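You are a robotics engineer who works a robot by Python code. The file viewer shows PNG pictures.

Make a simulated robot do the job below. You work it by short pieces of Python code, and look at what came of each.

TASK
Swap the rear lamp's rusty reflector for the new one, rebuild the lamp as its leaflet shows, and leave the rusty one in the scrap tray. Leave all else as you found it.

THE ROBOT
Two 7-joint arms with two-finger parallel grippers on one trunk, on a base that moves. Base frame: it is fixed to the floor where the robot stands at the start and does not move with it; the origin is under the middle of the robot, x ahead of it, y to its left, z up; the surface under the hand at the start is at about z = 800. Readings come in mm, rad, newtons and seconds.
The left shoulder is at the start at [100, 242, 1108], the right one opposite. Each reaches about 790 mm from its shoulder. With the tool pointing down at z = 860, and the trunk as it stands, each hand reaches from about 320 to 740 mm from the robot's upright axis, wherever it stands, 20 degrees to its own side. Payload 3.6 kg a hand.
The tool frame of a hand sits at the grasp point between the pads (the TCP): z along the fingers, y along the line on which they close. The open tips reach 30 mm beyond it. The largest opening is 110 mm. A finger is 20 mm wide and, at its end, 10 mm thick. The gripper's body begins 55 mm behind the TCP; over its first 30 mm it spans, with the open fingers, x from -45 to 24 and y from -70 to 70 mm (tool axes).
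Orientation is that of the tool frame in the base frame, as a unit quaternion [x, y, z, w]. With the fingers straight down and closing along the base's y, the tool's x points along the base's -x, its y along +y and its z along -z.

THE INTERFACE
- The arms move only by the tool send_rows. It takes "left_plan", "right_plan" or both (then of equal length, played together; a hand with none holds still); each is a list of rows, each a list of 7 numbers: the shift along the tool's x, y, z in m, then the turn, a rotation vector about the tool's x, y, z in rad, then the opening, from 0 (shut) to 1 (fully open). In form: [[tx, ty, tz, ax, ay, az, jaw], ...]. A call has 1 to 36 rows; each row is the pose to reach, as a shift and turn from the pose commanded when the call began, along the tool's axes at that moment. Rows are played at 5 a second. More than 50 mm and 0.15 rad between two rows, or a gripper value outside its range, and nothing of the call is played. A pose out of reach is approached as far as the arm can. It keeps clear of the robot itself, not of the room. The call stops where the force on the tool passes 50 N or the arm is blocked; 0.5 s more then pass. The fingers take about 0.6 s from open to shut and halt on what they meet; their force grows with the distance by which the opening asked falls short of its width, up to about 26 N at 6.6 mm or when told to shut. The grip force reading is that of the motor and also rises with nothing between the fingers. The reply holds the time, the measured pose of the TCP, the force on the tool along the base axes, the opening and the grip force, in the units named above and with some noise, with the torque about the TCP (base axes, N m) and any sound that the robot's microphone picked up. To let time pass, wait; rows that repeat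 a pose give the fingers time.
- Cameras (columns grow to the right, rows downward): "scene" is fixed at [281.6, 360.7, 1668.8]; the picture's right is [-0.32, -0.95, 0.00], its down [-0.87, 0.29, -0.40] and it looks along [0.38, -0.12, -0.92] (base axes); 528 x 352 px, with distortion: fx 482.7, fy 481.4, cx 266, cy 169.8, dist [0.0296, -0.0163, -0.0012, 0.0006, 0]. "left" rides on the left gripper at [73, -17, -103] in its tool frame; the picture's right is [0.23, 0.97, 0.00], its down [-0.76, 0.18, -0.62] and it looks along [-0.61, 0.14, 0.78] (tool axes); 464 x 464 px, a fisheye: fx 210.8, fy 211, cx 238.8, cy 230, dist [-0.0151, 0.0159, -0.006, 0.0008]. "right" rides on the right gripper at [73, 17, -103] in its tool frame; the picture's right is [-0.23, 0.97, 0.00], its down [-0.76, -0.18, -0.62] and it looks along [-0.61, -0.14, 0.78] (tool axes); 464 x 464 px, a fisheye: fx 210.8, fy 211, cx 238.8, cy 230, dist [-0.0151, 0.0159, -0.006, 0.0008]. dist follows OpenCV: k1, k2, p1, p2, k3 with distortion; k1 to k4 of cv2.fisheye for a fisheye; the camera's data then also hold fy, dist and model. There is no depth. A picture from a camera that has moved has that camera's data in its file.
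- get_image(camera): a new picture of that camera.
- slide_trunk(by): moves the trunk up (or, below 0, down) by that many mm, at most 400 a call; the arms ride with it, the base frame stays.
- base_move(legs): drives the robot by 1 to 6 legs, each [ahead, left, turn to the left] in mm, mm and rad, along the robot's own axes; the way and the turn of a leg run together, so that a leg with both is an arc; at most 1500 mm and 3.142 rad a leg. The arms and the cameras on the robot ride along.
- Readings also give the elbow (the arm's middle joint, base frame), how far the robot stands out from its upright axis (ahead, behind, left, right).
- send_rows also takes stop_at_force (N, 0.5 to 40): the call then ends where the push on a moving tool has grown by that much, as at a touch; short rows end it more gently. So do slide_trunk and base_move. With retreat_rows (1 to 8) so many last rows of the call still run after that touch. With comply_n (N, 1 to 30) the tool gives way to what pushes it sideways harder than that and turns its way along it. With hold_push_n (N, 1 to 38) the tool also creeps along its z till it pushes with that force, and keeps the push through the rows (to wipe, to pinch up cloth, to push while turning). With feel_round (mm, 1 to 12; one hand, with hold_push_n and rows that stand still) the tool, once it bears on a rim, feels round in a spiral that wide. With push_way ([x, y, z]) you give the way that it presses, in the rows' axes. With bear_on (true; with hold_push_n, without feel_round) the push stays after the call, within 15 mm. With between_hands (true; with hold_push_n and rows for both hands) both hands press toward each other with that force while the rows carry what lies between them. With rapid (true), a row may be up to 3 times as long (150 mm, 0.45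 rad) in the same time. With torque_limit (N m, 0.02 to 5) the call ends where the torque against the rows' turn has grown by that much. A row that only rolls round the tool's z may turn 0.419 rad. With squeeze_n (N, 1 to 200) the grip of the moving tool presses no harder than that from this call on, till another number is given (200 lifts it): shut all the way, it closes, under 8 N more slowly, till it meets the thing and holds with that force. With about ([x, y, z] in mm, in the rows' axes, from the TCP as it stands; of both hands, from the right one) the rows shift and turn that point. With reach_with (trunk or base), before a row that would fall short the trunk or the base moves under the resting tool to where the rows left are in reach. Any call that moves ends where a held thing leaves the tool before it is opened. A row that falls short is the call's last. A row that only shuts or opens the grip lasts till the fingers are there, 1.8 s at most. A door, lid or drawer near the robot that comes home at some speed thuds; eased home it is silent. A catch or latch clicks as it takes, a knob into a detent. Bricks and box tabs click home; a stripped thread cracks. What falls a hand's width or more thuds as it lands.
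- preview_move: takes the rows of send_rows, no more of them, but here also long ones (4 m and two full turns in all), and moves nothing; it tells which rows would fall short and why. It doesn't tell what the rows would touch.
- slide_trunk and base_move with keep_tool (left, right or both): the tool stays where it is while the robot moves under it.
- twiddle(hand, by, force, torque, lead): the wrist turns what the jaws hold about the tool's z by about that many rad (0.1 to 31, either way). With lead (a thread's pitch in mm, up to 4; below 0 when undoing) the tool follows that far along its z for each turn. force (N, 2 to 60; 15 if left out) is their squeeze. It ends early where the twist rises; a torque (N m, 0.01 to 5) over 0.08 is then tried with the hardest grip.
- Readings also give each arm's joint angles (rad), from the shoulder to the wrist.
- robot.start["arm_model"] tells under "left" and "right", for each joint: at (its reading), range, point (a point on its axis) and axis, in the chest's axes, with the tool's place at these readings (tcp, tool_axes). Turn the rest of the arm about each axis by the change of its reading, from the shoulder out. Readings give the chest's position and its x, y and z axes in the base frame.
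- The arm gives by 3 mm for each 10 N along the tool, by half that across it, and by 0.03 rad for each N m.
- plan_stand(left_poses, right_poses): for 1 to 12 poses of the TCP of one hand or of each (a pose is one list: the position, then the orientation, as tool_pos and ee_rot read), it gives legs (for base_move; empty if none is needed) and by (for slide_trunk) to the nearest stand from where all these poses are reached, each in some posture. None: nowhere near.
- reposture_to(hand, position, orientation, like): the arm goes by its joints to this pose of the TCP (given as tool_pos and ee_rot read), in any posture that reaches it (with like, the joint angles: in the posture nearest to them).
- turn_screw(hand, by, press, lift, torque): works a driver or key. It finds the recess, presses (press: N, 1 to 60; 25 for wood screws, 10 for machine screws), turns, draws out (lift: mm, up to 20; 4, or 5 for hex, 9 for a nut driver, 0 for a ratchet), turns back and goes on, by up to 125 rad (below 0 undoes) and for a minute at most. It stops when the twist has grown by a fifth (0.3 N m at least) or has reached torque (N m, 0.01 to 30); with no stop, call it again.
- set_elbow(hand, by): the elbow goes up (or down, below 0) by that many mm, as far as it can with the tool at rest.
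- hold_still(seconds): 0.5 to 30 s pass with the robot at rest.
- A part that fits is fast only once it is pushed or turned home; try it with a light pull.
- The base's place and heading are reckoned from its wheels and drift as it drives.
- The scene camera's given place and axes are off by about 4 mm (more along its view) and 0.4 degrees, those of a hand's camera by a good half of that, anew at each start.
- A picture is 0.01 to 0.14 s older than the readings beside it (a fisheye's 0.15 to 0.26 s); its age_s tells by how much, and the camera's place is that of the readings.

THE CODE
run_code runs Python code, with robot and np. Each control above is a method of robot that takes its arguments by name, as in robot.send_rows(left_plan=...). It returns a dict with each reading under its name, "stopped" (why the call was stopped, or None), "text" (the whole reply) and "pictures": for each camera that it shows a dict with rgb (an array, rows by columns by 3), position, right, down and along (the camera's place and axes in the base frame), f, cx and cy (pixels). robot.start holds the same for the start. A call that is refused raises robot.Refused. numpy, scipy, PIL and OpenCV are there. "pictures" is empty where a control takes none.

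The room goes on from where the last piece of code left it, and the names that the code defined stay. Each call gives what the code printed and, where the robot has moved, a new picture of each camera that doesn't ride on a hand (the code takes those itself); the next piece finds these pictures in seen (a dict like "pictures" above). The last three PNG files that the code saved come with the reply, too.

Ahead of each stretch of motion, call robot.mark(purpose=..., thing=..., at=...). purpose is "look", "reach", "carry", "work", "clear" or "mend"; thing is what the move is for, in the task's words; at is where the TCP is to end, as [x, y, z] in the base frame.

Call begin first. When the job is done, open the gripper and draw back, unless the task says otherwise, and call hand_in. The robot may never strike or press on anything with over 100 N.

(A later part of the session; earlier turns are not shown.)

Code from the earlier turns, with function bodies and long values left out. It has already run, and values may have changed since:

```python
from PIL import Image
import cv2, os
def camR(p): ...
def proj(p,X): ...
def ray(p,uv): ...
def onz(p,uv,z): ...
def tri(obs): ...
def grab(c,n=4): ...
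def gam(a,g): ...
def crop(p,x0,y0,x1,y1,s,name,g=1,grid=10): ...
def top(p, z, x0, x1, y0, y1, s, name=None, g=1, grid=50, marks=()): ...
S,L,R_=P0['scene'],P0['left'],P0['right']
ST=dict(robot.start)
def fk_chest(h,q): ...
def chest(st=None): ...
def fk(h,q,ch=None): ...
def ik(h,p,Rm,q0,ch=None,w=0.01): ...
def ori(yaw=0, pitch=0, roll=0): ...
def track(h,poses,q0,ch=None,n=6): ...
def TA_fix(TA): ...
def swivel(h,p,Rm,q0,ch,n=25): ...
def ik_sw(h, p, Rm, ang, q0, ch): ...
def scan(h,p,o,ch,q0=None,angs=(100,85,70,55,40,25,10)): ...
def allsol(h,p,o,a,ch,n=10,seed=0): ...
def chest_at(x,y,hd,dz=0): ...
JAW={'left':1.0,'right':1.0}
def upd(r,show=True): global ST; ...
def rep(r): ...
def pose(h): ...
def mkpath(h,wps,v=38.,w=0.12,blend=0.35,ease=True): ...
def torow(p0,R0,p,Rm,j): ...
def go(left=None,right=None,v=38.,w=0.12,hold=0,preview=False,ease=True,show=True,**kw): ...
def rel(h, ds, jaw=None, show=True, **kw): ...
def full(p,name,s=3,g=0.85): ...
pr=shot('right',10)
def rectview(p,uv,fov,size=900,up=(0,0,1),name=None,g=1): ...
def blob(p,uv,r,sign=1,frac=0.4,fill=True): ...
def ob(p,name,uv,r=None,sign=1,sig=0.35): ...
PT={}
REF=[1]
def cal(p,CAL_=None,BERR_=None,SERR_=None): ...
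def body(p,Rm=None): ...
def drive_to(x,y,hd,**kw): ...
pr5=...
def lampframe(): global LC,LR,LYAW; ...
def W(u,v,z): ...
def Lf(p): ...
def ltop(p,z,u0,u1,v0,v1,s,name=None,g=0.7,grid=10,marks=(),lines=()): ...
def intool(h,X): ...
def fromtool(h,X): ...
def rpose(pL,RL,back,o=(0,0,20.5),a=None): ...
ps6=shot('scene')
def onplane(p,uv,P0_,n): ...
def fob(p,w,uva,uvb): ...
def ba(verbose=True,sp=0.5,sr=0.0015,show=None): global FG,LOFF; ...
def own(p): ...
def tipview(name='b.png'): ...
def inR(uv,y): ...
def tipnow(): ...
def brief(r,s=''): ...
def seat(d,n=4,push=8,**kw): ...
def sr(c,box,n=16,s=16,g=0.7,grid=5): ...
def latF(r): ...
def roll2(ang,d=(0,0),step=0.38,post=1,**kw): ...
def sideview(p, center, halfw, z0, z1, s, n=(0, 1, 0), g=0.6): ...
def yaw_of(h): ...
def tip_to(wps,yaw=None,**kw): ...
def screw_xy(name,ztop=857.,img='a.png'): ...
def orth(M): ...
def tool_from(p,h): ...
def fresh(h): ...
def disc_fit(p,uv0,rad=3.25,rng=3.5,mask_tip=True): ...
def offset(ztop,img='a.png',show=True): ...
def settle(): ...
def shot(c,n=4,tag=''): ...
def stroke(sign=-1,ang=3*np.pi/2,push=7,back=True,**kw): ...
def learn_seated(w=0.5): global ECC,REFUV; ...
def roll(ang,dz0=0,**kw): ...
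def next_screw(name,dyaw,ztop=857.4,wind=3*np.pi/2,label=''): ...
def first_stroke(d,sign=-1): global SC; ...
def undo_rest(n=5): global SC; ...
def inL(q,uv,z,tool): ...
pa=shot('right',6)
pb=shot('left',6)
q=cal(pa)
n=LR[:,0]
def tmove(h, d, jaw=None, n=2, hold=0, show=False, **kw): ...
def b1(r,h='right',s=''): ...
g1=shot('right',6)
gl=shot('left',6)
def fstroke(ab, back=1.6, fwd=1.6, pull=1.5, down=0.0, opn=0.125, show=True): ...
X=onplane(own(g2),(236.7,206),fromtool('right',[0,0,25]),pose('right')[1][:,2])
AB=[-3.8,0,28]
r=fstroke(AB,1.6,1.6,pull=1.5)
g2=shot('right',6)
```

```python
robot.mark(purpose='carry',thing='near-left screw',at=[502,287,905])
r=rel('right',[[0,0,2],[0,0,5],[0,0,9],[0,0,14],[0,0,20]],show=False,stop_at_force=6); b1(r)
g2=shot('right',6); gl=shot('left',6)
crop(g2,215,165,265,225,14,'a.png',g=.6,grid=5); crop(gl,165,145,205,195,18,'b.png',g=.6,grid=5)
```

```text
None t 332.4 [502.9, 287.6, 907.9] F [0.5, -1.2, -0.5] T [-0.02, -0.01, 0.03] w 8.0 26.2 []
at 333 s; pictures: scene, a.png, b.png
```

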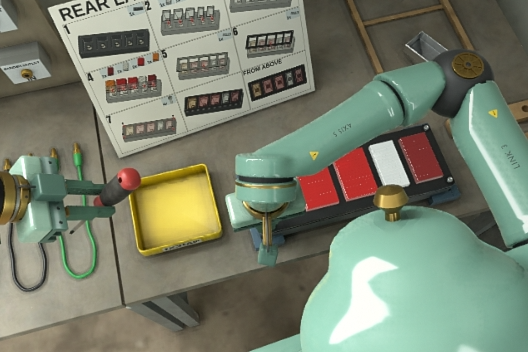

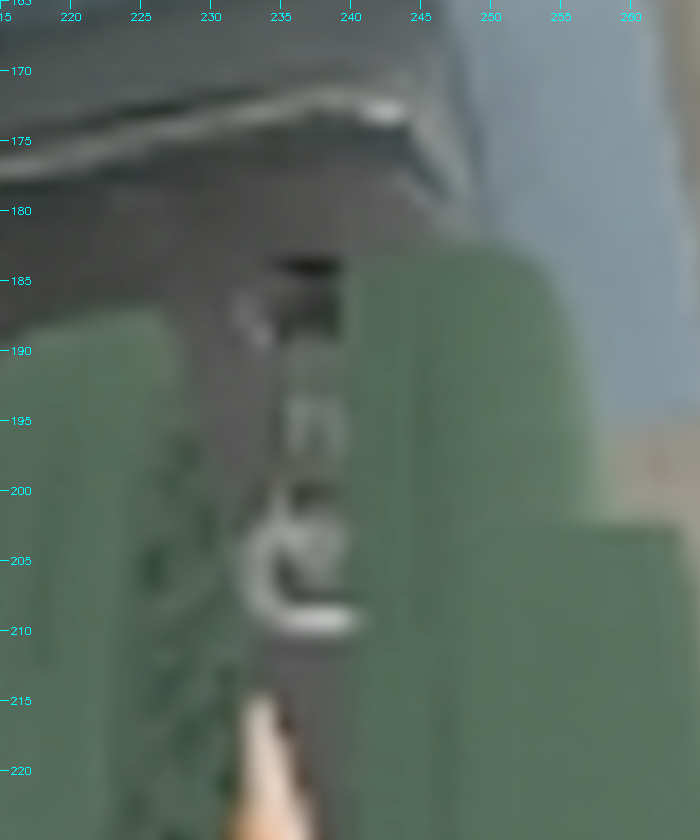

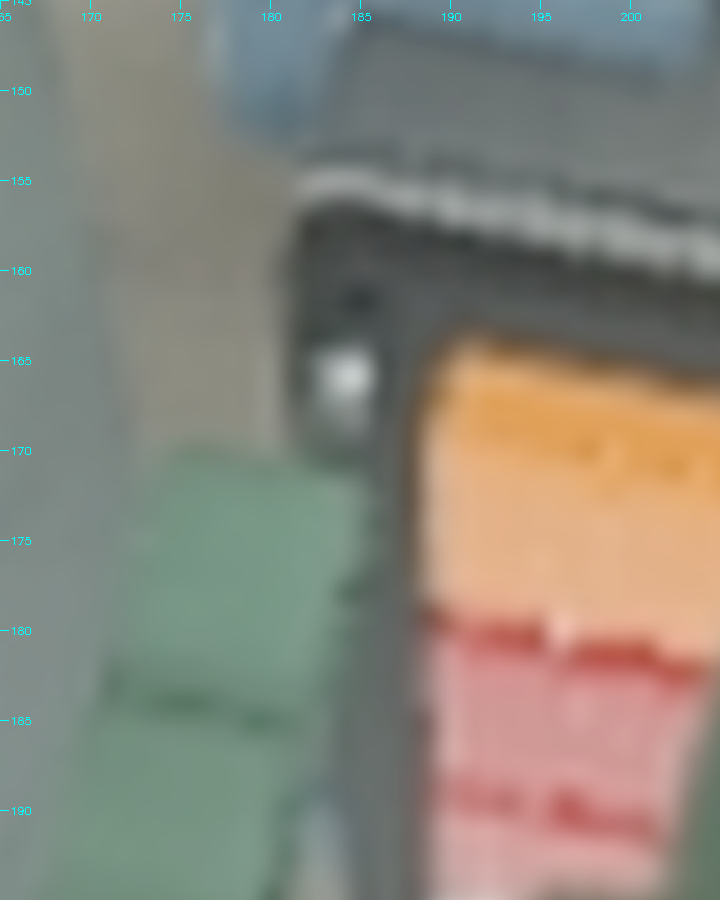

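```python
for p,uvs in [(pa,[(82,59),(95,96),(109,135)]),(pr5,[(99.5,43),(109,84)]),(R_,[(142,18),(152,65),(163,112)]),(S,[(463,272),(490,345)]),(pr,[(92,47),(139,100)]),(L,[(111,75),(119,30)])]:
    print(p['cam'],[onz(cal(p),uv,0)[:2].round(0).tolist() for uv in uvs])
print('table right edge',[onz(cal(p),uv,801)[:2].round(0).tolist() for p,uv in [(R_,(59,183)),(R_,(108,265)),(pr,(63,206)),(pr,(112,254))]])
ch=chest()
for y,yaw in [(-180,-90),(-221,-90),(-261,-90),(-302,-90)]:
    q=track('right',[([520,0,930],ori(-45)),([530,y,860],ori(yaw))],ST['right_joint angles'],ch)
crop(pa,0,40,140,220,8,'a.png',g=.7)
```

```text
right [[-94.0, -359.0], [148.0, -370.0], [384.0, -393.0]]
right [[-40.0, -363.0], [227.0, -384.0]]
right [[-173.0, -344.0], [116.0, -366.0], [382.0, -389.0]]
scene [[374.0, -390.0], [135.0, -361.0]]
right [[-279.0, -352.0], [193.0, -381.0]]
left [[387.0, -384.0], [122.0, -377.0]]
table right edge [[408.0, -350.0], [631.0, -369.0], [412.0, -356.0], [564.0, -373.0]]
right [520, 0, 930] err 0.0 0.0 q [ 1.86  1.12 -1.58  2.34 -2.14  1.93 -1.77] elbow [ 392. -260. 1115.]
right [530, -180, 860] err 0.0 0.0 q [ 1.71  1.53 -1.67  2.07 -2.18  1.69 -1.54] elbow [ 272. -301. 1098.]
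right [520, 0, 930] err 0.0 0.0 q [ 1.86  1.12 -1.58  2.34 -2.14  1.93 -1.77] elbow [ 392. -260. 1115.]
right [530, -221, 860] err 0.0 0.0 q [ 1.73  1.58 -1.69  1.97 -2.15  1.69 -1.69] elbow [ 257. -303. 1099.]
right [520, 0, 930] err 0.0 0.0 q [ 1.86  1.12 -1.58  2.34 -2.14  1.93 -1.77] elbow [ 392. -260. 1115.]
right [530, -261, 860] err 0.0 0.0 q [ 1.75  1.61 -1.7   1.86 -2.13  1.68 -1.83] elbow [ 248. -303. 1100.]
right [520, 0, 930] err 0.0 0.0 q [ 1.86  1.12 -1.58  2.34 -2.14  1.93 -1.77] elbow [ 392. -260. 1115.]
right [530, -302, 860] err 0.0 0.0 q [ 1.76  1.62 -1.71  1.73 -2.1   1.68 -1.97] elbow [ 245. -304. 1100.]
at 333 s; pictures: a.png
```

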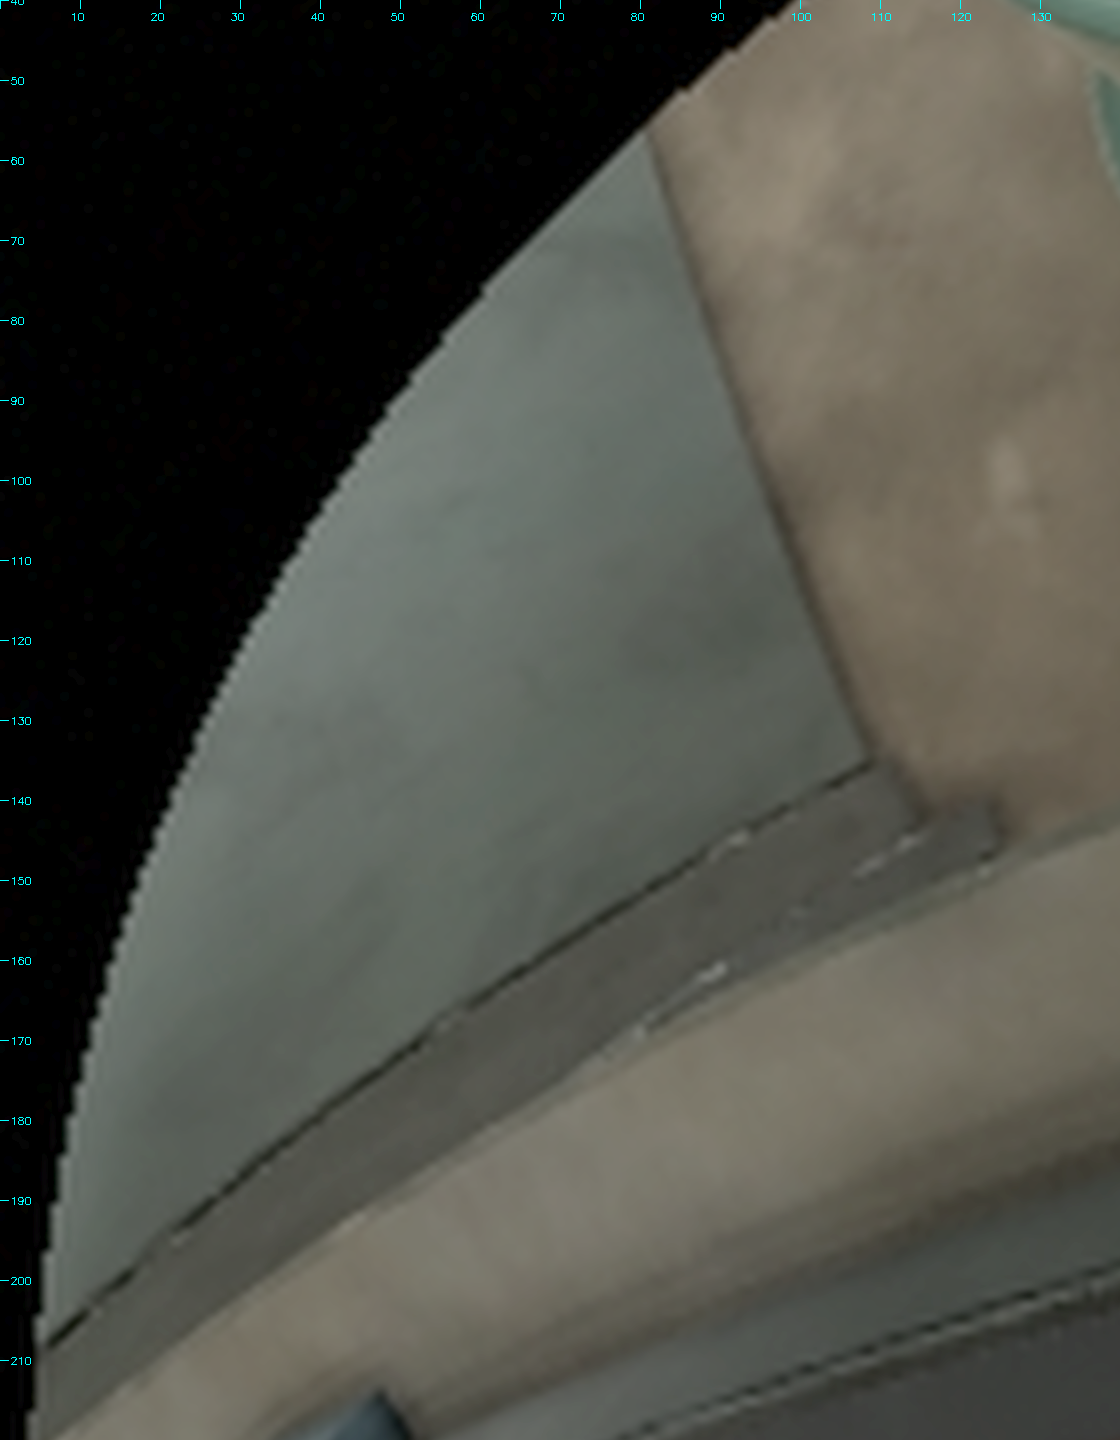

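```python
SCR={}  # screw in tool axes: tip
tp,tR=g2['tool']; q=own(g2)
print((onplane(q,(237,206),tp+25.5*tR[:,2],tR[:,2])-tp)@tR,(onplane(q,(237.3,189.3),tp+50*tR[:,2],tR[:,2])-tp)@tR)
robot.mark(purpose='carry',thing='near-left screw',at=[527,-302,872])
r=rel('right',[[0,0,10],[0,0,22]],show=False)
drive_to(127.5,280,0)
tg=np.r_[PT['h4'][:2],872]+[0,3.8,0]
r=go(right=[([520,0,930],ori(-45)),([527,-250,900],ori(-88)),(tg,ori(-90))],hold=1); print(r['stands out'])
h1_=shot('right',6); full(h1_,'a.png',g=.7); crop(h1_,210,160,270,220,14,'b.png',g=.7,grid=5)
```

```text
[-4.45825803 -0.41570328 25.5       ] [-3.72909838 -0.20868679 50.        ]
stopped: None t 335.0
  left [592.1, 561.0, 985.0] F [0.3, -0.5, 0.0] T [-0.03, -0.04, -0.03] w 26.6 26.1 q [0.89, 1.11, -0.36, 1.9, 2.59, -1.9, -0.31] elb [343.8, 798.4, 1008.3]
  right [501.7, 318.0, 928.6] F [0.4, -0.2, 0.0] T [0.0, -0.02, 0.0] w 8.0 26.1 q [1.86, 0.12, -1.58, 1.94, -2.12, 1.88, -1.86] elb [541.4, 30.1, 1126.4]
[128.4, 279.6, -0.002]
stopped: None t 339.9
  left [592.0, 561.0, 985.0] F [0.3, 0.0, 0.7] T [-0.01, 0.01, 0.01] w 26.6 25.6 q [0.89, 1.11, -0.36, 1.9, 2.59, -1.89, -0.31] elb [343.8, 800.3, 1006.3]
  right [526.7, -295.4, 873.5] F [-0.4, 1.3, 0.1] T [0.05, 0.0, 0.0] w 8.0 26.0 q [1.7, 1.63, -1.61, 1.66, -2.11, 1.72, -2.07] elb [239.4, -273.2, 1101.4]
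  > right joints allow a turn about the tool's z of: [5.061, -0.873]
[515.0, 295.0, 592.0, 634.0]
at 340 s; pictures: scene, a.png, b.png
```

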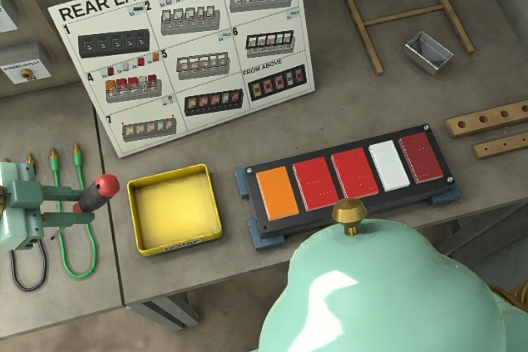

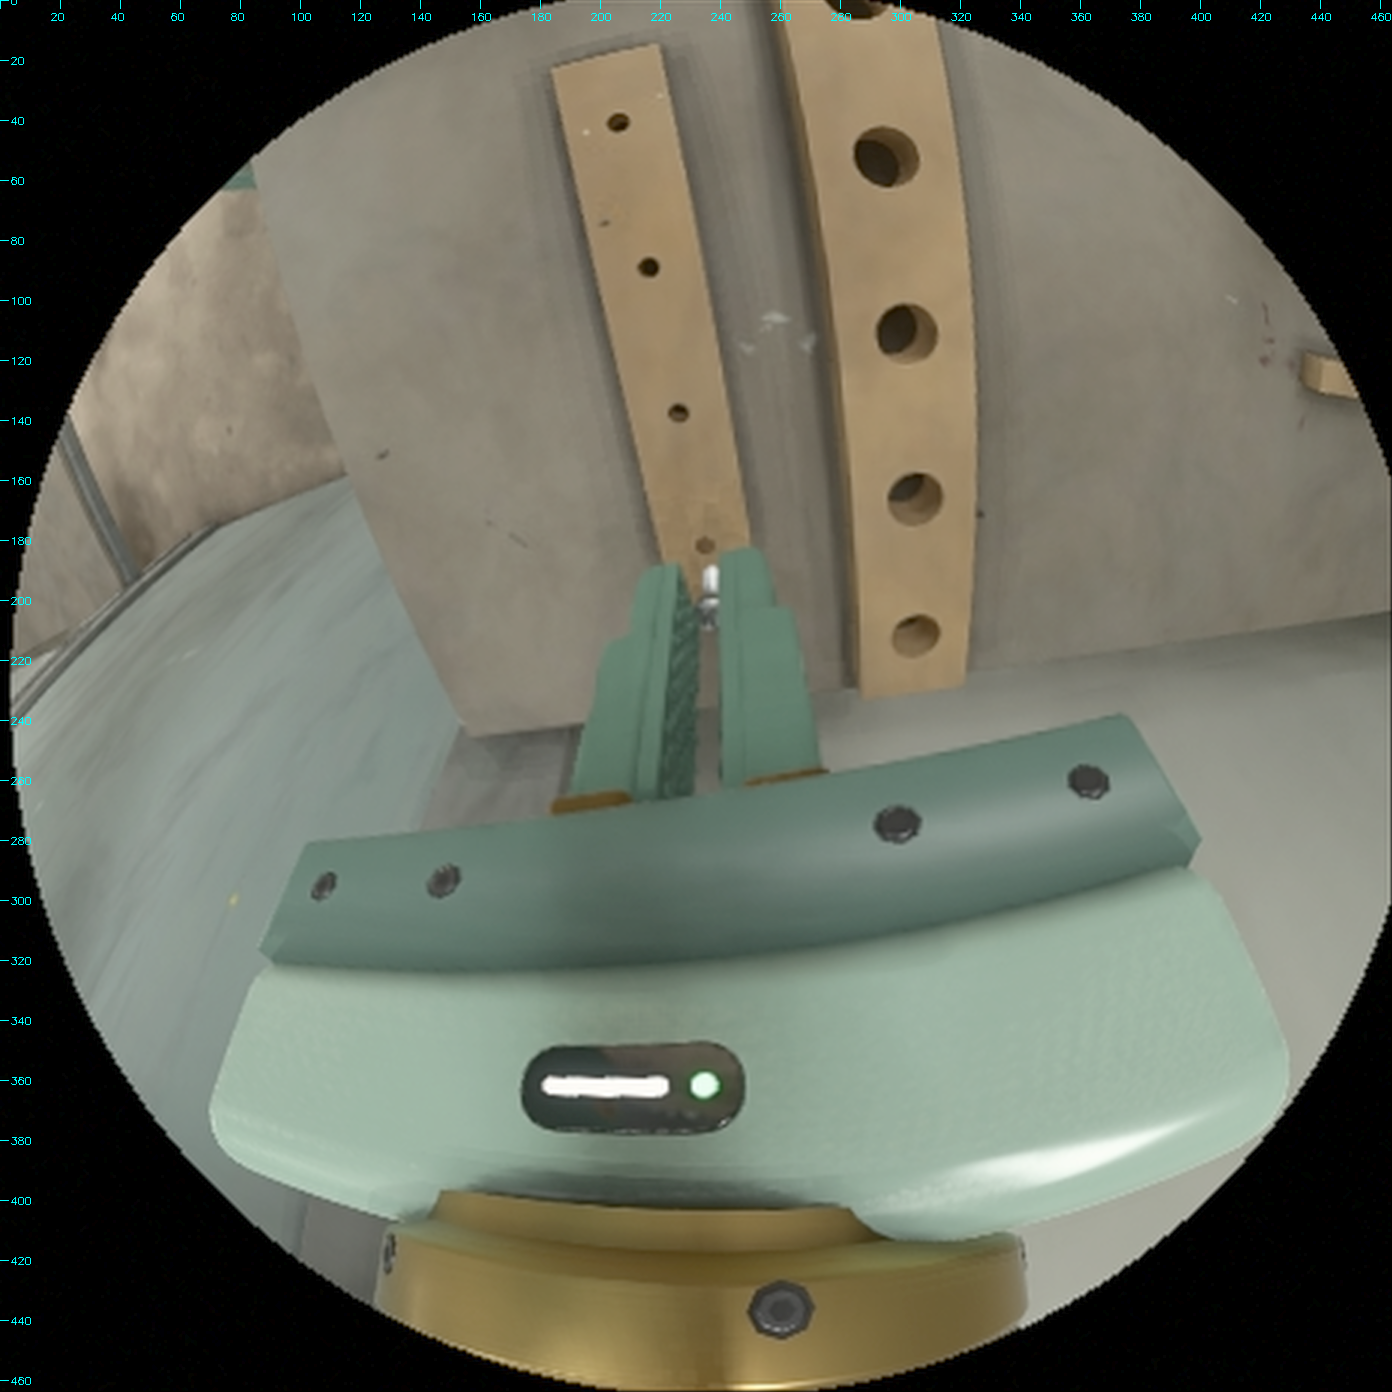

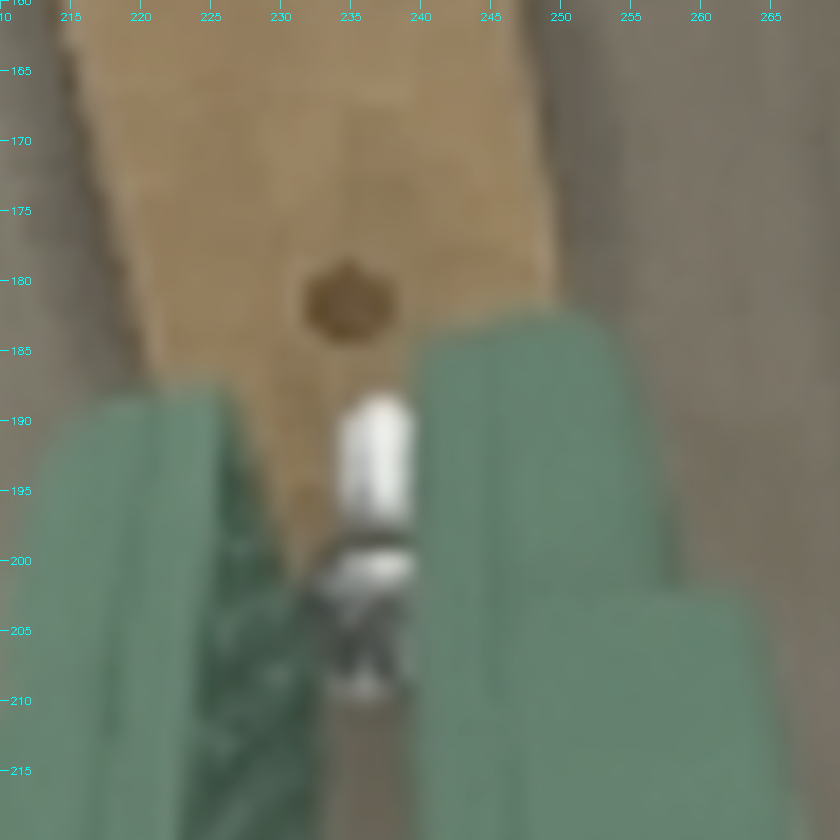

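```python
for n,uv in [('h1',(206,40.7)),('h2',(216.2,89)),('h3',(226.2,137.5)),('h4',(235,181.7))]: ob(h1_,n,uv,6.5,-1,0.25)
BH=[ob(h1_,n,uv,13,-1,0.5) for n,uv in [('b2',(295.5,52)),('b3',(302.3,111)),('b4',(305,166)),('b5',(305.3,212))]]
ob(ps6,'b2',(483,118.7),6,-1,.5);ob(ps6,'b3',(504.3,113.7),6,-1,.5)
for n,uv in [('b2',(45.5,220.5)),('b3',(37,223.7)),('b4',(29.8,226.3)),('b5',(22.8,229))]: ob(pr5,n,uv,sig=0.8)
REF[0]=3; ba(sp=0.7,sr=0.002,show=['NL','FL','FR','NR','h1','h2','h3','h4','b1','b2','b3','s1','r2']); lampframe(); print(LC,LYAW)
def tip_hole(p,tipuv,holeuv,zh,ztip=49.5):
    q=own(p); tp,tR=p['tool']; T=onplane(q,tipuv,tp+ztip*tR[:,2],tR[:,2]); Hh=onz(q,holeuv,zh); print('tip',T.round(1),((T-tp)@tR).round(1),'hole',Hh.round(1),'d',(Hh-T).round(1)); return Hh-T
d=tip_hole(h1_,(236.9,190.3),(235,181.7),PT['h4'][2])
```

```text
left [ 1.17  2.42 -3.58] [-2.6 -0.4  1.1]
right [ 2.15 -0.77  0.37] [-0.3 -3.2  2.2]
scene [-2.41  2.14 -0.06] [-4.6  5.6  2.5]
loff [-0.2  0.2  0.7] [-2.1 -0.   1.4] finger [ 9.5 30.   1.2]
base {0: array([-0.3,  2.2, -1.4]), 1: array([ 0.2, -0.5,  0.2]), 2: array([-0.1, -0.3, -1.3])} cost 34.8 109
FL [615.1 279.5 856.8] [1.9 1.6 1.2]
FR [593.2 -64.3 856.7] [1.1 1.3 1.3]
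NL [505.6 286.5 855.9] [1.9 1.6 1.1]
NR [483.6 -57.6 856.8] [1.  1.2 1.3]
b1 [ 593.  -155.4  817.5] [1.4 1.9 2.6]
b2 [ 590.2 -201.6  816.9] [0.9 0.9 1.9]
b3 [ 587.3 -247.2  817.4] [1.  1.  2.4]
h1 [ 531.2 -179.1  810.7] [0.8 0.9 1.5]
h2 [ 528.7 -219.   810.7] [0.8 0.8 1.6]
h3 [ 526.2 -259.   810.8] [0.8 0.9 1.8]
h4 [ 523.6 -299.   810.9] [0.8 1.3 2. ]
r2 [ 712.8 -150.6  845. ] [1.6 2.9 3. ]
s1 [655.6 169.1 801.1] [1.6 1.6 1.1]
[549.3653451  111.03873219   0.        ] -3.645902152197804
tip [ 525.  -300.4  824.8] [-4.3 -0.7 49.5] hole [ 523.6 -298.9  810.9] d [ -1.4   1.5 -13.9]
at 340 s; pictures: none, as the robot has not moved
```

```python
r=rel('right',[[d[0],d[1],-6],[d[0],d[1],-11]],show=False)
h2_=shot('right',6); crop(h2_,220,175,255,215,20,'b.png',g=.7,grid=5); print(pose('right')[0])
```

```text
[ 524.25 -294.26  862.54]
at 342 s; pictures: scene, b.png
```

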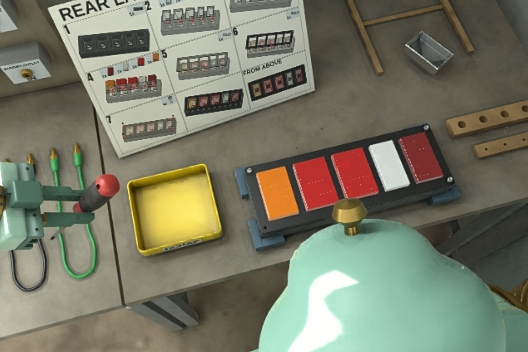

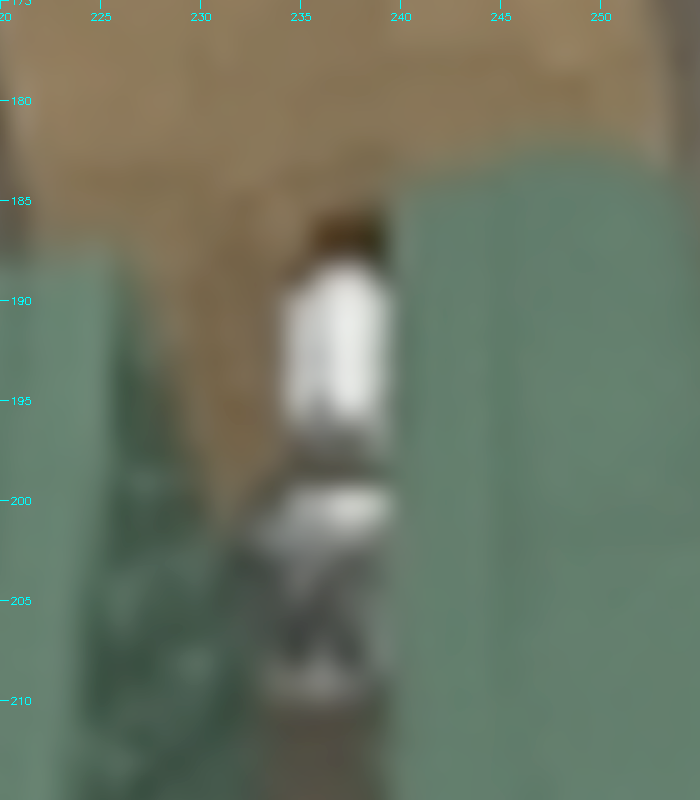

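```python
r=tmove('right',[0.2,0.4,11],n=4,stop_at_force=3); b1(r)
h3_=shot('right',6); crop(h3_,220,175,255,215,20,'b.png',g=.7,grid=5); print(pose('right')[0])
```

```text
None t 342.8 [525.7, -294.9, 851.0] F [-0.1, 0.2, -0.2] T [0.0, -0.02, 0.01] w 8.0 25.5 []
[ 523.79 -293.99  849.43]
at 343 s; pictures: scene, b.png
```

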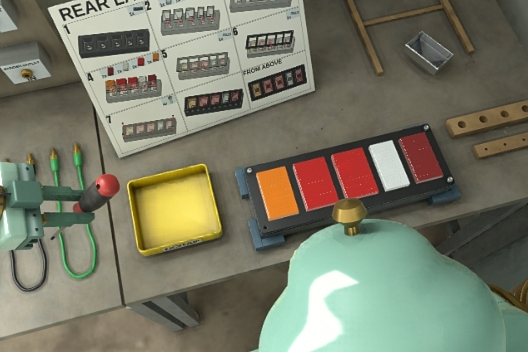

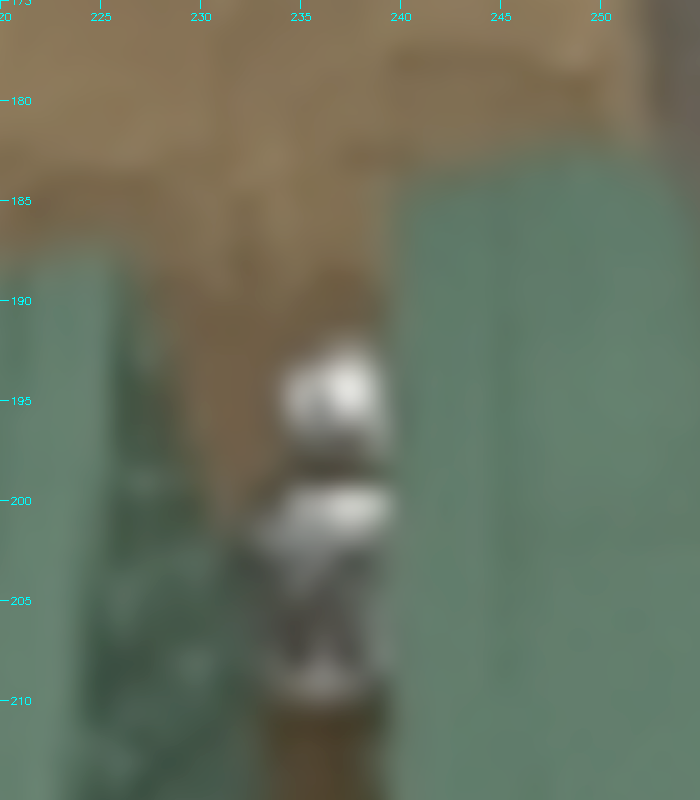

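```python
p0,R0=pose('right'); RACK={'h4':(np.array(ST['right_tool_pos']),-4.3)}
robot.mark(purpose='clear',thing='near-left screw',at=(p0+[0,0,30]).round().tolist())
r=tmove('right',[0,0,0],jaw=0.17,n=1)
hs=shot('right',4); crop(hs,215,175,260,220,14,'b.png',g=.7,grid=5)
def screw_pose(name,yaw,off,z):
    Rm=ori(LYAW+yaw); return np.r_[PT[name][:2],z]-Rm@np.array([off,0,0]),Rm
tg,Rm=screw_pose('FL',-178,-3.5,900)
robot.mark(purpose='reach',thing='far-left screw',at=tg.round().tolist())
wps=[(p0+[0,0,30],R0,0.17,20),([540,-200,920],ori(-95)),([590,150,925],ori(-160)),(tg+[0,0,18],Rm),(tg,Rm)]
go(right=wps,preview=True)
r=go(right=wps)
def head_off(name,zc=858.5,img='a.png'):
    p=shot('right',5); q=own(p); uv=proj(q,np.r_[PT[name][:2],zc]); uv=blob(p,uv,8.5,frac=0.3); X=onz(q,uv,zc); e=intool('right',X)
    o=crop(p,215,170,265,220,12,None,g=.6,grid=5); cv2.circle(o,(int((uv[0]-215)*12),int((uv[1]-170)*12)),66,(255,0,255),1); Image.fromarray(o).save(img)
    print(name,uv.round(1),X.round(1),'in tool',e.round(1)); return e
e=head_off('FL')
```

```text
20 rows; every row is in reach
stopped: None t 348.7
  left [592.1, 561.1, 984.9] F [0.0, 0.0, -0.3] T [-0.01, -0.02, -0.04] w 26.6 25.6 q [0.89, 1.11, -0.36, 1.9, 2.59, -1.9, -0.31] elb [343.8, 800.3, 1006.3]
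  right [618.0, 277.3, 901.1] F [0.0, -0.3, 0.1] T [-0.01, -0.03, -0.03] w 18.8 0.1 q [1.61, 0.22, -1.39, 1.63, -2.47, 2.12, 0.69] elb [539.2, 2.5, 1054.2]
  > right joints allow a turn about the tool's z of: [2.443, -3.84]
FL [235.2 192. ] [615.2 279.9 858.5] in tool [-1.9 -1.4 42.6]
at 349 s; pictures: scene, b.png, a.png
```

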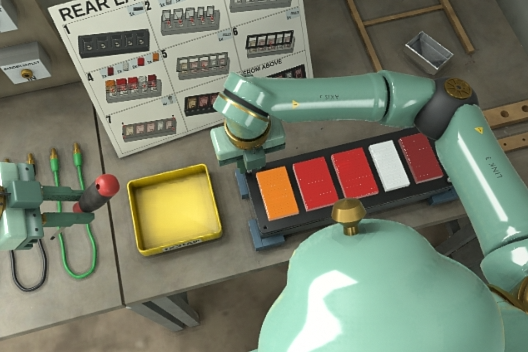

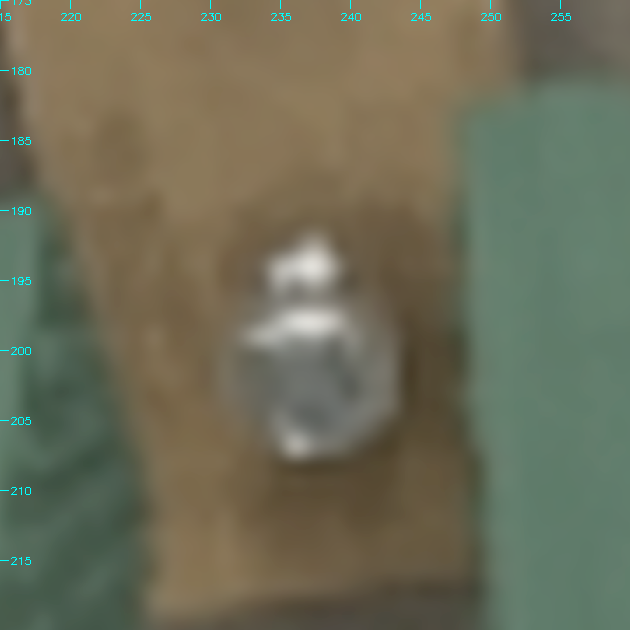

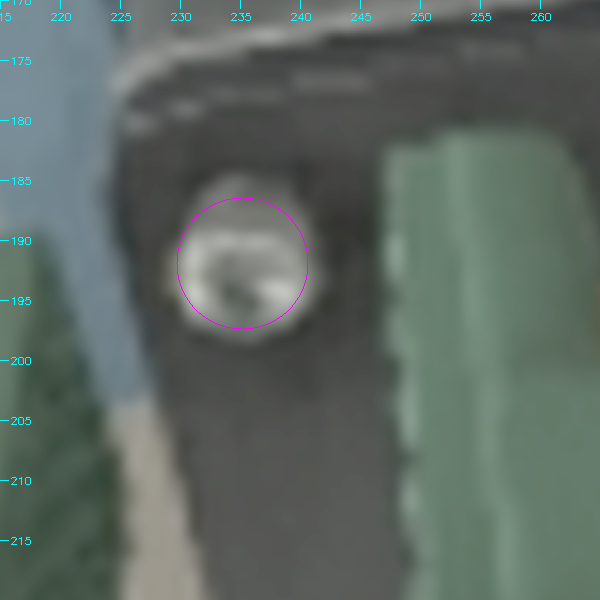

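```python
def grip_turn(e,name,fwd=1.5,offx=-3.5):
    dz=pose('right')[0][2]-885.0
    d=np.array([e[0]-offx,e[1],dz]); rows=[[d[0]/1e3,d[1]/1e3,dz/2e3,0,0,0,0.15],[d[0]/1e3,d[1]/1e3,dz/1e3,0,0,0,0.15],[d[0]/1e3,d[1]/1e3,dz/1e3,0,0,0,0.15],[d[0]/1e3,d[1]/1e3,dz/1e3,0,0,0,0.]]
    r=upd(robot.send_rows(right_plan=rows),False); JAW['right']=0; b1(r)
    robot.mark(purpose='work',thing=name,at=ST['right_tool_pos'])
    n=int(np.ceil(fwd/0.35)); rows=[[0,0,-0.0015*min(1,(i+1)/2),0,0,-fwd*(i+1)/n,0.] for i in range(n)]; rows+=[rows[-1]]*2
    r=upd(robot.send_rows(right_plan=rows,about=[offx,0,28]),False); b1(r); return r
r=grip_turn(e,'far-left screw')
```

```text
None t 350.6 [619.0, 279.1, 885.5] F [0.4, -0.2, 1.0] T [0.0, 0.02, -0.02] w 7.9 26.5 []
 None t 352.0 [616.1, 284.1, 886.3] F [-0.4, 2.0, -0.3] T [0.05, 0.03, -0.02] w 7.9 26.3 []
at 352 s; pictures: scene
```

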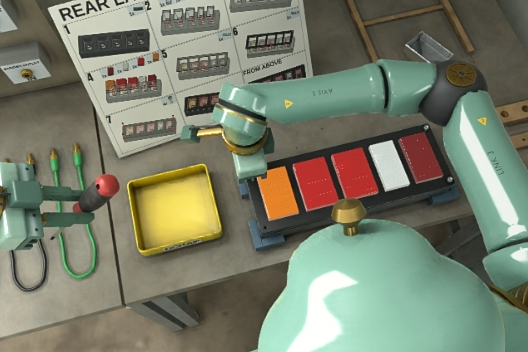

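```python
robot.mark(purpose='carry',thing='far-left screw',at=[526,-255,868])
def lift_screw():
    r=rel('right',[[0,0,2],[0,0,5],[0,0,9],[0,0,14],[0,0,20]],show=False,stop_at_force=6); b1(r); return r
r=lift_screw()
g3=shot('right',5); crop(g3,220,175,255,215,16,'b.png',g=.6,grid=5)
```

```text
None t 353.6 [615.8, 281.2, 906.6] F [-0.5, 0.6, 0.1] T [0.02, -0.04, 0.0] w 7.9 26.2 []
at 354 s; pictures: scene, b.png
```

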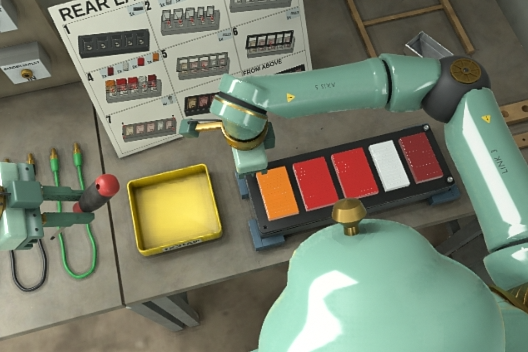

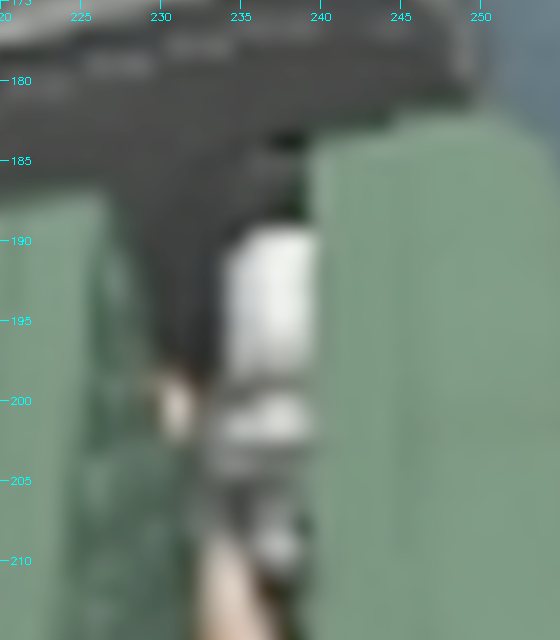

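```python
def tip_in_tool(p,uv,ztip=49.5):
    q=own(p); tp,tR=p['tool']; return (onplane(q,uv,tp+ztip*tR[:,2],tR[:,2])-tp)@tR
def over_hole(hn,tipuv,p,via):
    T=tip_in_tool(p,tipuv); Rm=ori(-90); tg=PT[hn]+[0,0,9]-Rm@T
    r=go(right=via+[(tg+[0,10,25],Rm),(tg,Rm)],show=False); b1(r); print(r['right_elbow'])
    a=shot('right',5); uv=blob(a,proj(own(a),PT[hn]),5.5,-1); 
    o=crop(a,220,170,255,215,16,None,g=.7,grid=5); cv2.circle(o,(int((uv[0]-220)*16),int((uv[1]-170)*16)),50,(255,0,255),1); cv2.circle(o,(int((tipuv[0]-220)*16),int((tipuv[1]-170)*16)),38,(0,255,0),1); Image.fromarray(o).save('a.png')
    return tip_hole(a,tipuv,uv,PT[hn][2])
p0,R0=pose('right')
d=over_hole('h3',(237.1,191.3),g3,[(p0+[0,0,22],R0),([545,-100,928],ori(-90))])
```

```text
None t 358.0 [529.1, -254.0, 871.2] F [0.7, -0.3, 0.0] T [0.0, 0.04, 0.01] w 7.9 25.8 []
[242.8, -271.9, 1102.5]
tip [ 526.9 -259.5  819.9] [-5.2 -0.7 49.5] hole [ 526.7 -258.9  810.8] d [-0.2  0.6 -9.1]
at 358 s; pictures: scene, a.png
```

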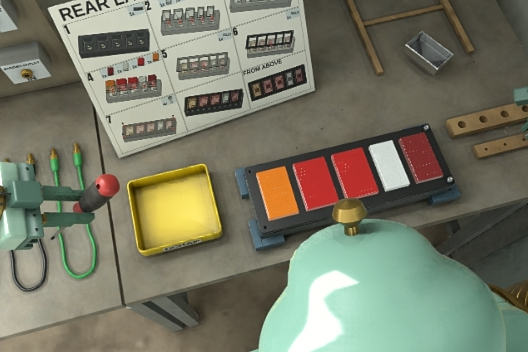

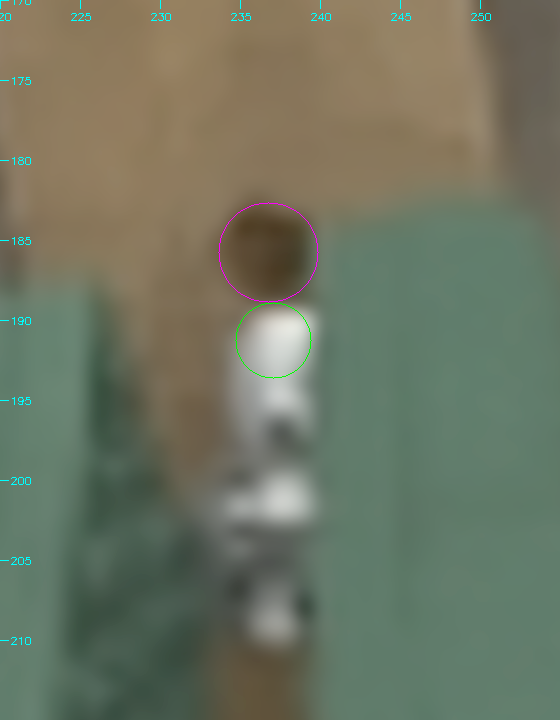

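```python
def insert(d,depth,f=3):
    zs=np.linspace(0,1,7)[1:]
    r=rel('right',[[d[0],d[1],-depth*s] for s in zs],show=False,stop_at_force=f); b1(r); return r
r=insert(d,24)
a=shot('right',4); crop(a,220,175,255,215,16,'a.png',g=.7,grid=5); print(pose('right')[0])
```

```text
stopped in row 6 (right hand): the force on the tool changed by as much as was asked; the commanded pose now lies on the row's line, as far along as the tool got t 360.5 [527.1, -253.3, 846.8] F [-0.7, -1.3, 1.1] T [-0.01, 0.04, 0.02] w 7.9 25.7 ["stopped in row 6 (right hand): the force on the tool changed by as much as was asked; the commanded pose now lies on the row's line, as far along as the tool got"]
[ 526.93 -254.17  846.3 ]
at 361 s; pictures: scene, a.png
```

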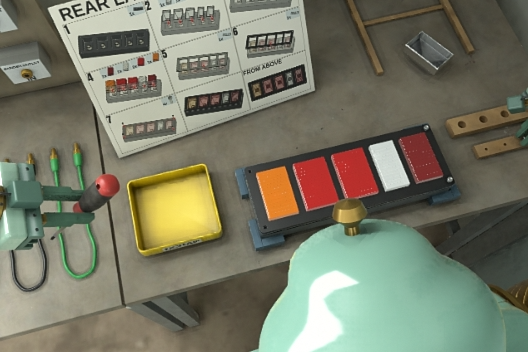

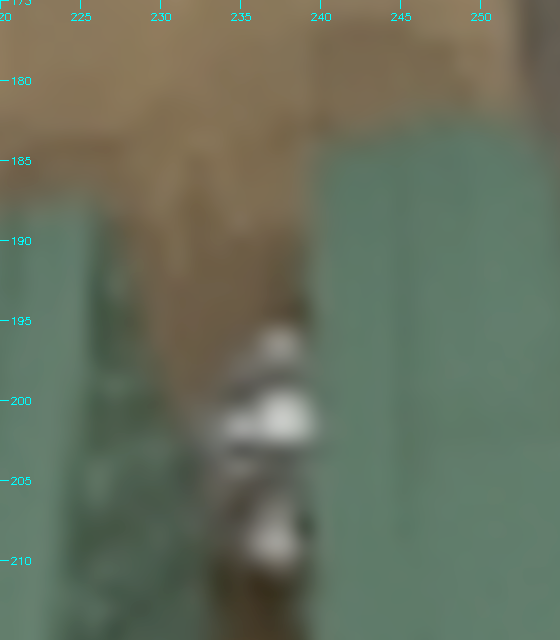

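```python
def leave_and_reach(prev,name,label,yaw,offx,via):
    p0,R0=pose('right')
    robot.mark(purpose='clear',thing=prev,at=(p0+[0,0,30]).round().tolist())
    r=tmove('right',[0,0,0],jaw=0.16,n=1)
    tg,Rm=screw_pose(name,yaw,offx,900)
    robot.mark(purpose='reach',thing=label,at=tg.round().tolist())
    r=go(right=[(p0+[0,0,30],R0,0.16,20)]+via+[(tg+[0,0,16],Rm),(tg,Rm)],show=False); b1(r); print(r['right_elbow'],r['right_joint angles'])
    return head_off(name)
e=leave_and_reach('far-left screw','FR','far-right screw',-91,3.5,[([570,-150,915],ori(-93))])
r=grip_turn(e,'far-right screw',fwd=1.25,offx=3.5); print(r['right_joint angles'])
```

```text
None t 363.8 [591.9, -67.0, 899.5] F [0.1, -0.5, 0.4] T [0.01, -0.01, -0.01] w 18.1 0.0 []
[362.4, -243.6, 1104.3] [1.801, 1.232, -1.62, 1.99, -2.169, 1.843, -1.319]
FR [237.8 184.9] [594.1 -64.7 858.5] in tool [ 3.6  2.1 42.5]
 None t 365.8 [594.4, -68.0, 884.0] F [1.3, 0.4, 0.4] T [-0.02, -0.03, 0.01] w 7.7 26.0 []
 None t 367.3 [598.2, -64.5, 885.9] F [0.3, 0.2, 0.4] T [-0.04, 0.05, -0.01] w 7.7 25.9 []
[1.845, 1.206, -1.719, 1.963, -2.136, 1.761, -2.536]
at 367 s; pictures: scene, a.png
```

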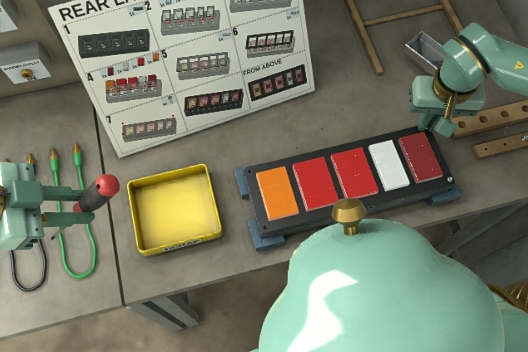

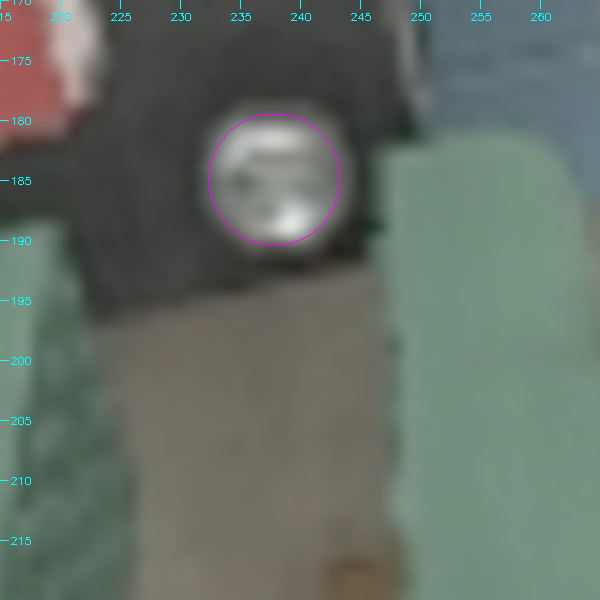

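```python
robot.mark(purpose='carry',thing='far-right screw',at=[529,-222,868])
r=lift_screw()
g3=shot('right',5); crop(g3,220,165,255,215,16,'b.png',g=.6,grid=5)
```

```text
None t 368.9 [597.7, -65.2, 906.2] F [-0.2, -0.5, 0.9] T [-0.01, 0.01, 0.0] w 7.7 26.5 []
at 369 s; pictures: scene, b.png
```

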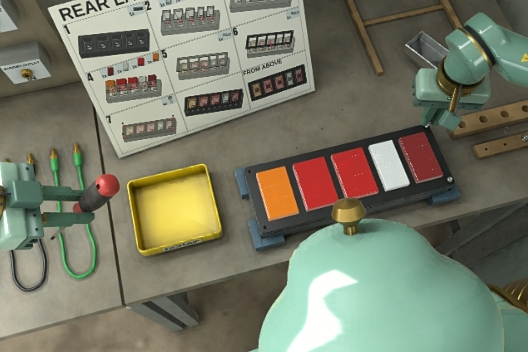

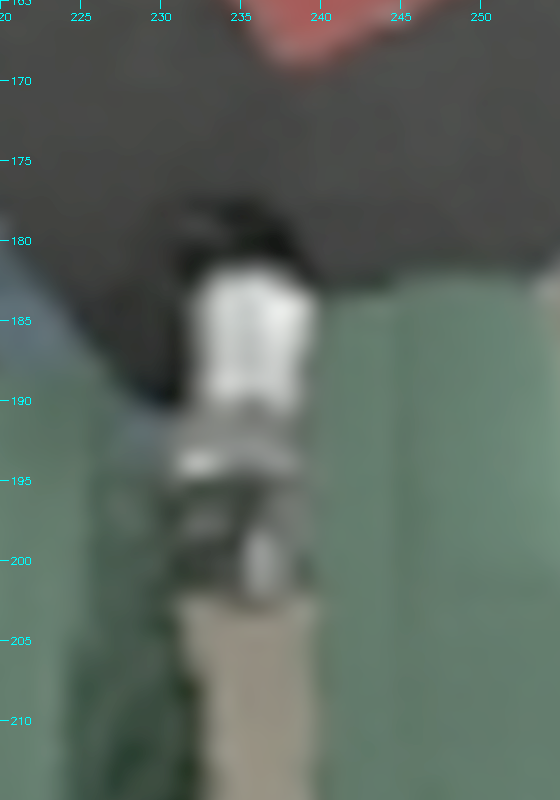

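```python
p0,R0=pose('right')
d=over_hole('h2',(235.7,184.2),g3,[(p0+[0,0,12],R0)])
```

```text
None t 372.4 [529.2, -221.0, 870.7] F [0.9, 0.2, -0.6] T [-0.02, 0.01, 0.01] w 7.7 25.9 []
[245.7, -273.7, 1101.7]
tip [ 528.1 -220.5  821.3] [ 1.3 -0.3 49.5] hole [ 529.9 -219.3  810.7] d [  1.8   1.2 -10.6]
at 373 s; pictures: scene, a.png
```

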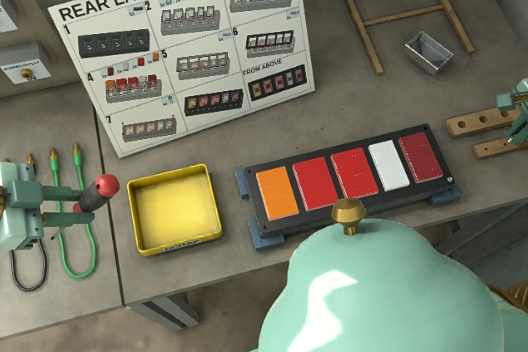

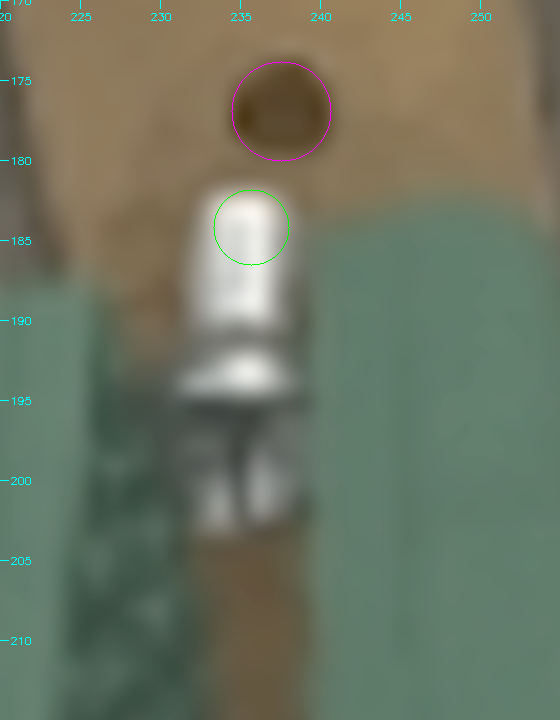

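```python
r=insert([2.1,1.3],26)
a=shot('right',4); crop(a,220,170,255,215,14,'a.png',g=.7,grid=5); print(pose('right')[0])
```

```text
stopped in row 5 (right hand): the force on the tool changed by as much as was asked; the commanded pose now lies on the row's line, as far along as the tool got t 374.4 [531.0, -220.0, 856.0] F [0.7, -0.1, 1.9] T [0.07, -0.01, -0.01] w 7.7 26.2 ["stopped in row 5 (right hand): the force on the tool changed by as much as was asked; the commanded pose now lies on the row's line, as far along as the tool got"]
[ 531.35 -219.73  856.48]
at 375 s; pictures: scene, a.png
```

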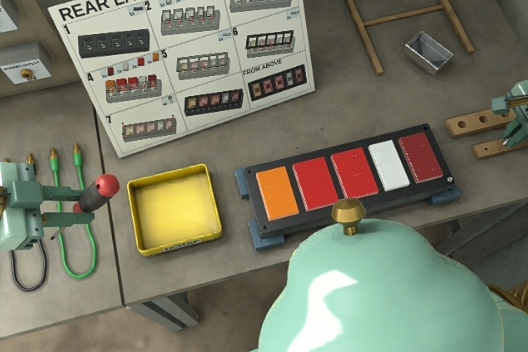

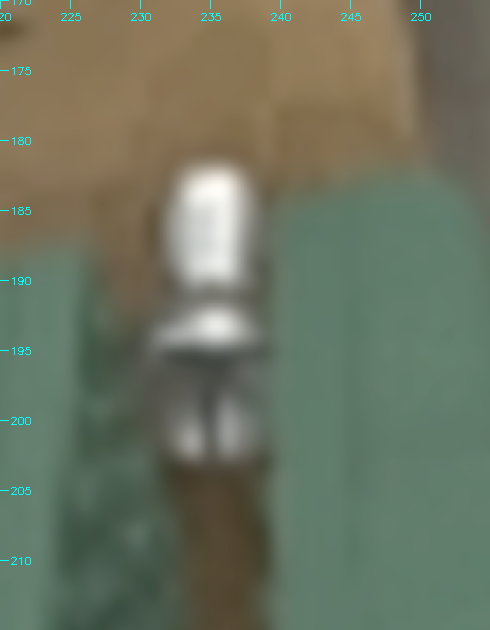

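```python
ZT=45.5
def tip_in_tool(p,uv,ztip=None):
    q=own(p); tp,tR=p['tool']; return (onplane(q,uv,tp+(ztip or ZT)*tR[:,2],tR[:,2])-tp)@tR
def tip_hole(p,tipuv,holeuv,zh):
    q=own(p); tp,tR=p['tool']; T=tp+tR@tip_in_tool(p,tipuv); Hh=onz(q,holeuv,zh); print('tip',T.round(1),((T-tp)@tR).round(1),'hole',Hh.round(1),'d',(Hh-T).round(1)); return Hh-T
q=own(a); uv=blob(a,proj(q,PT['h1']),6.5,-1); H1=onz(q,uv,PT['h1'][2]); H2=H1+PT['h2']-PT['h1']; T=fromtool('right',tip_in_tool(a,(235,184.2)))
print(H1,H2,T); d=H2-T
robot.mark(purpose='mend',thing='far-right screw',at=[529,-222,847])
r=rel('right',[[0,0,3],[d[0],d[1],3],[d[0],d[1],3]],show=False)
r=insert([0,0],15)
a=shot('right',4); crop(a,220,170,255,215,14,'a.png',g=.7,grid=5); print(pose('right')[0])
```

```text
[ 532.84237397 -178.45934261  810.65168889] [ 530.34207262 -218.4340287   810.67670175] [ 531.26887606 -216.52752791  810.96965591]
 stopped in row 6 (right hand): the force on the tool changed by as much as was asked; the commanded pose now lies on the row's line, as far along as the tool got t 377.6 [529.2, -221.3, 846.0] F [0.0, 0.7, 0.4] T [0.02, 0.02, 0.01] w 7.7 25.8 ["stopped in row 6 (right hand): the force on the tool changed by as much as was asked; the commanded pose now lies on the row's line, as far along as the tool got"]
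[ 529.2  -220.77  846.56]
at 378 s; pictures: scene, a.png
```

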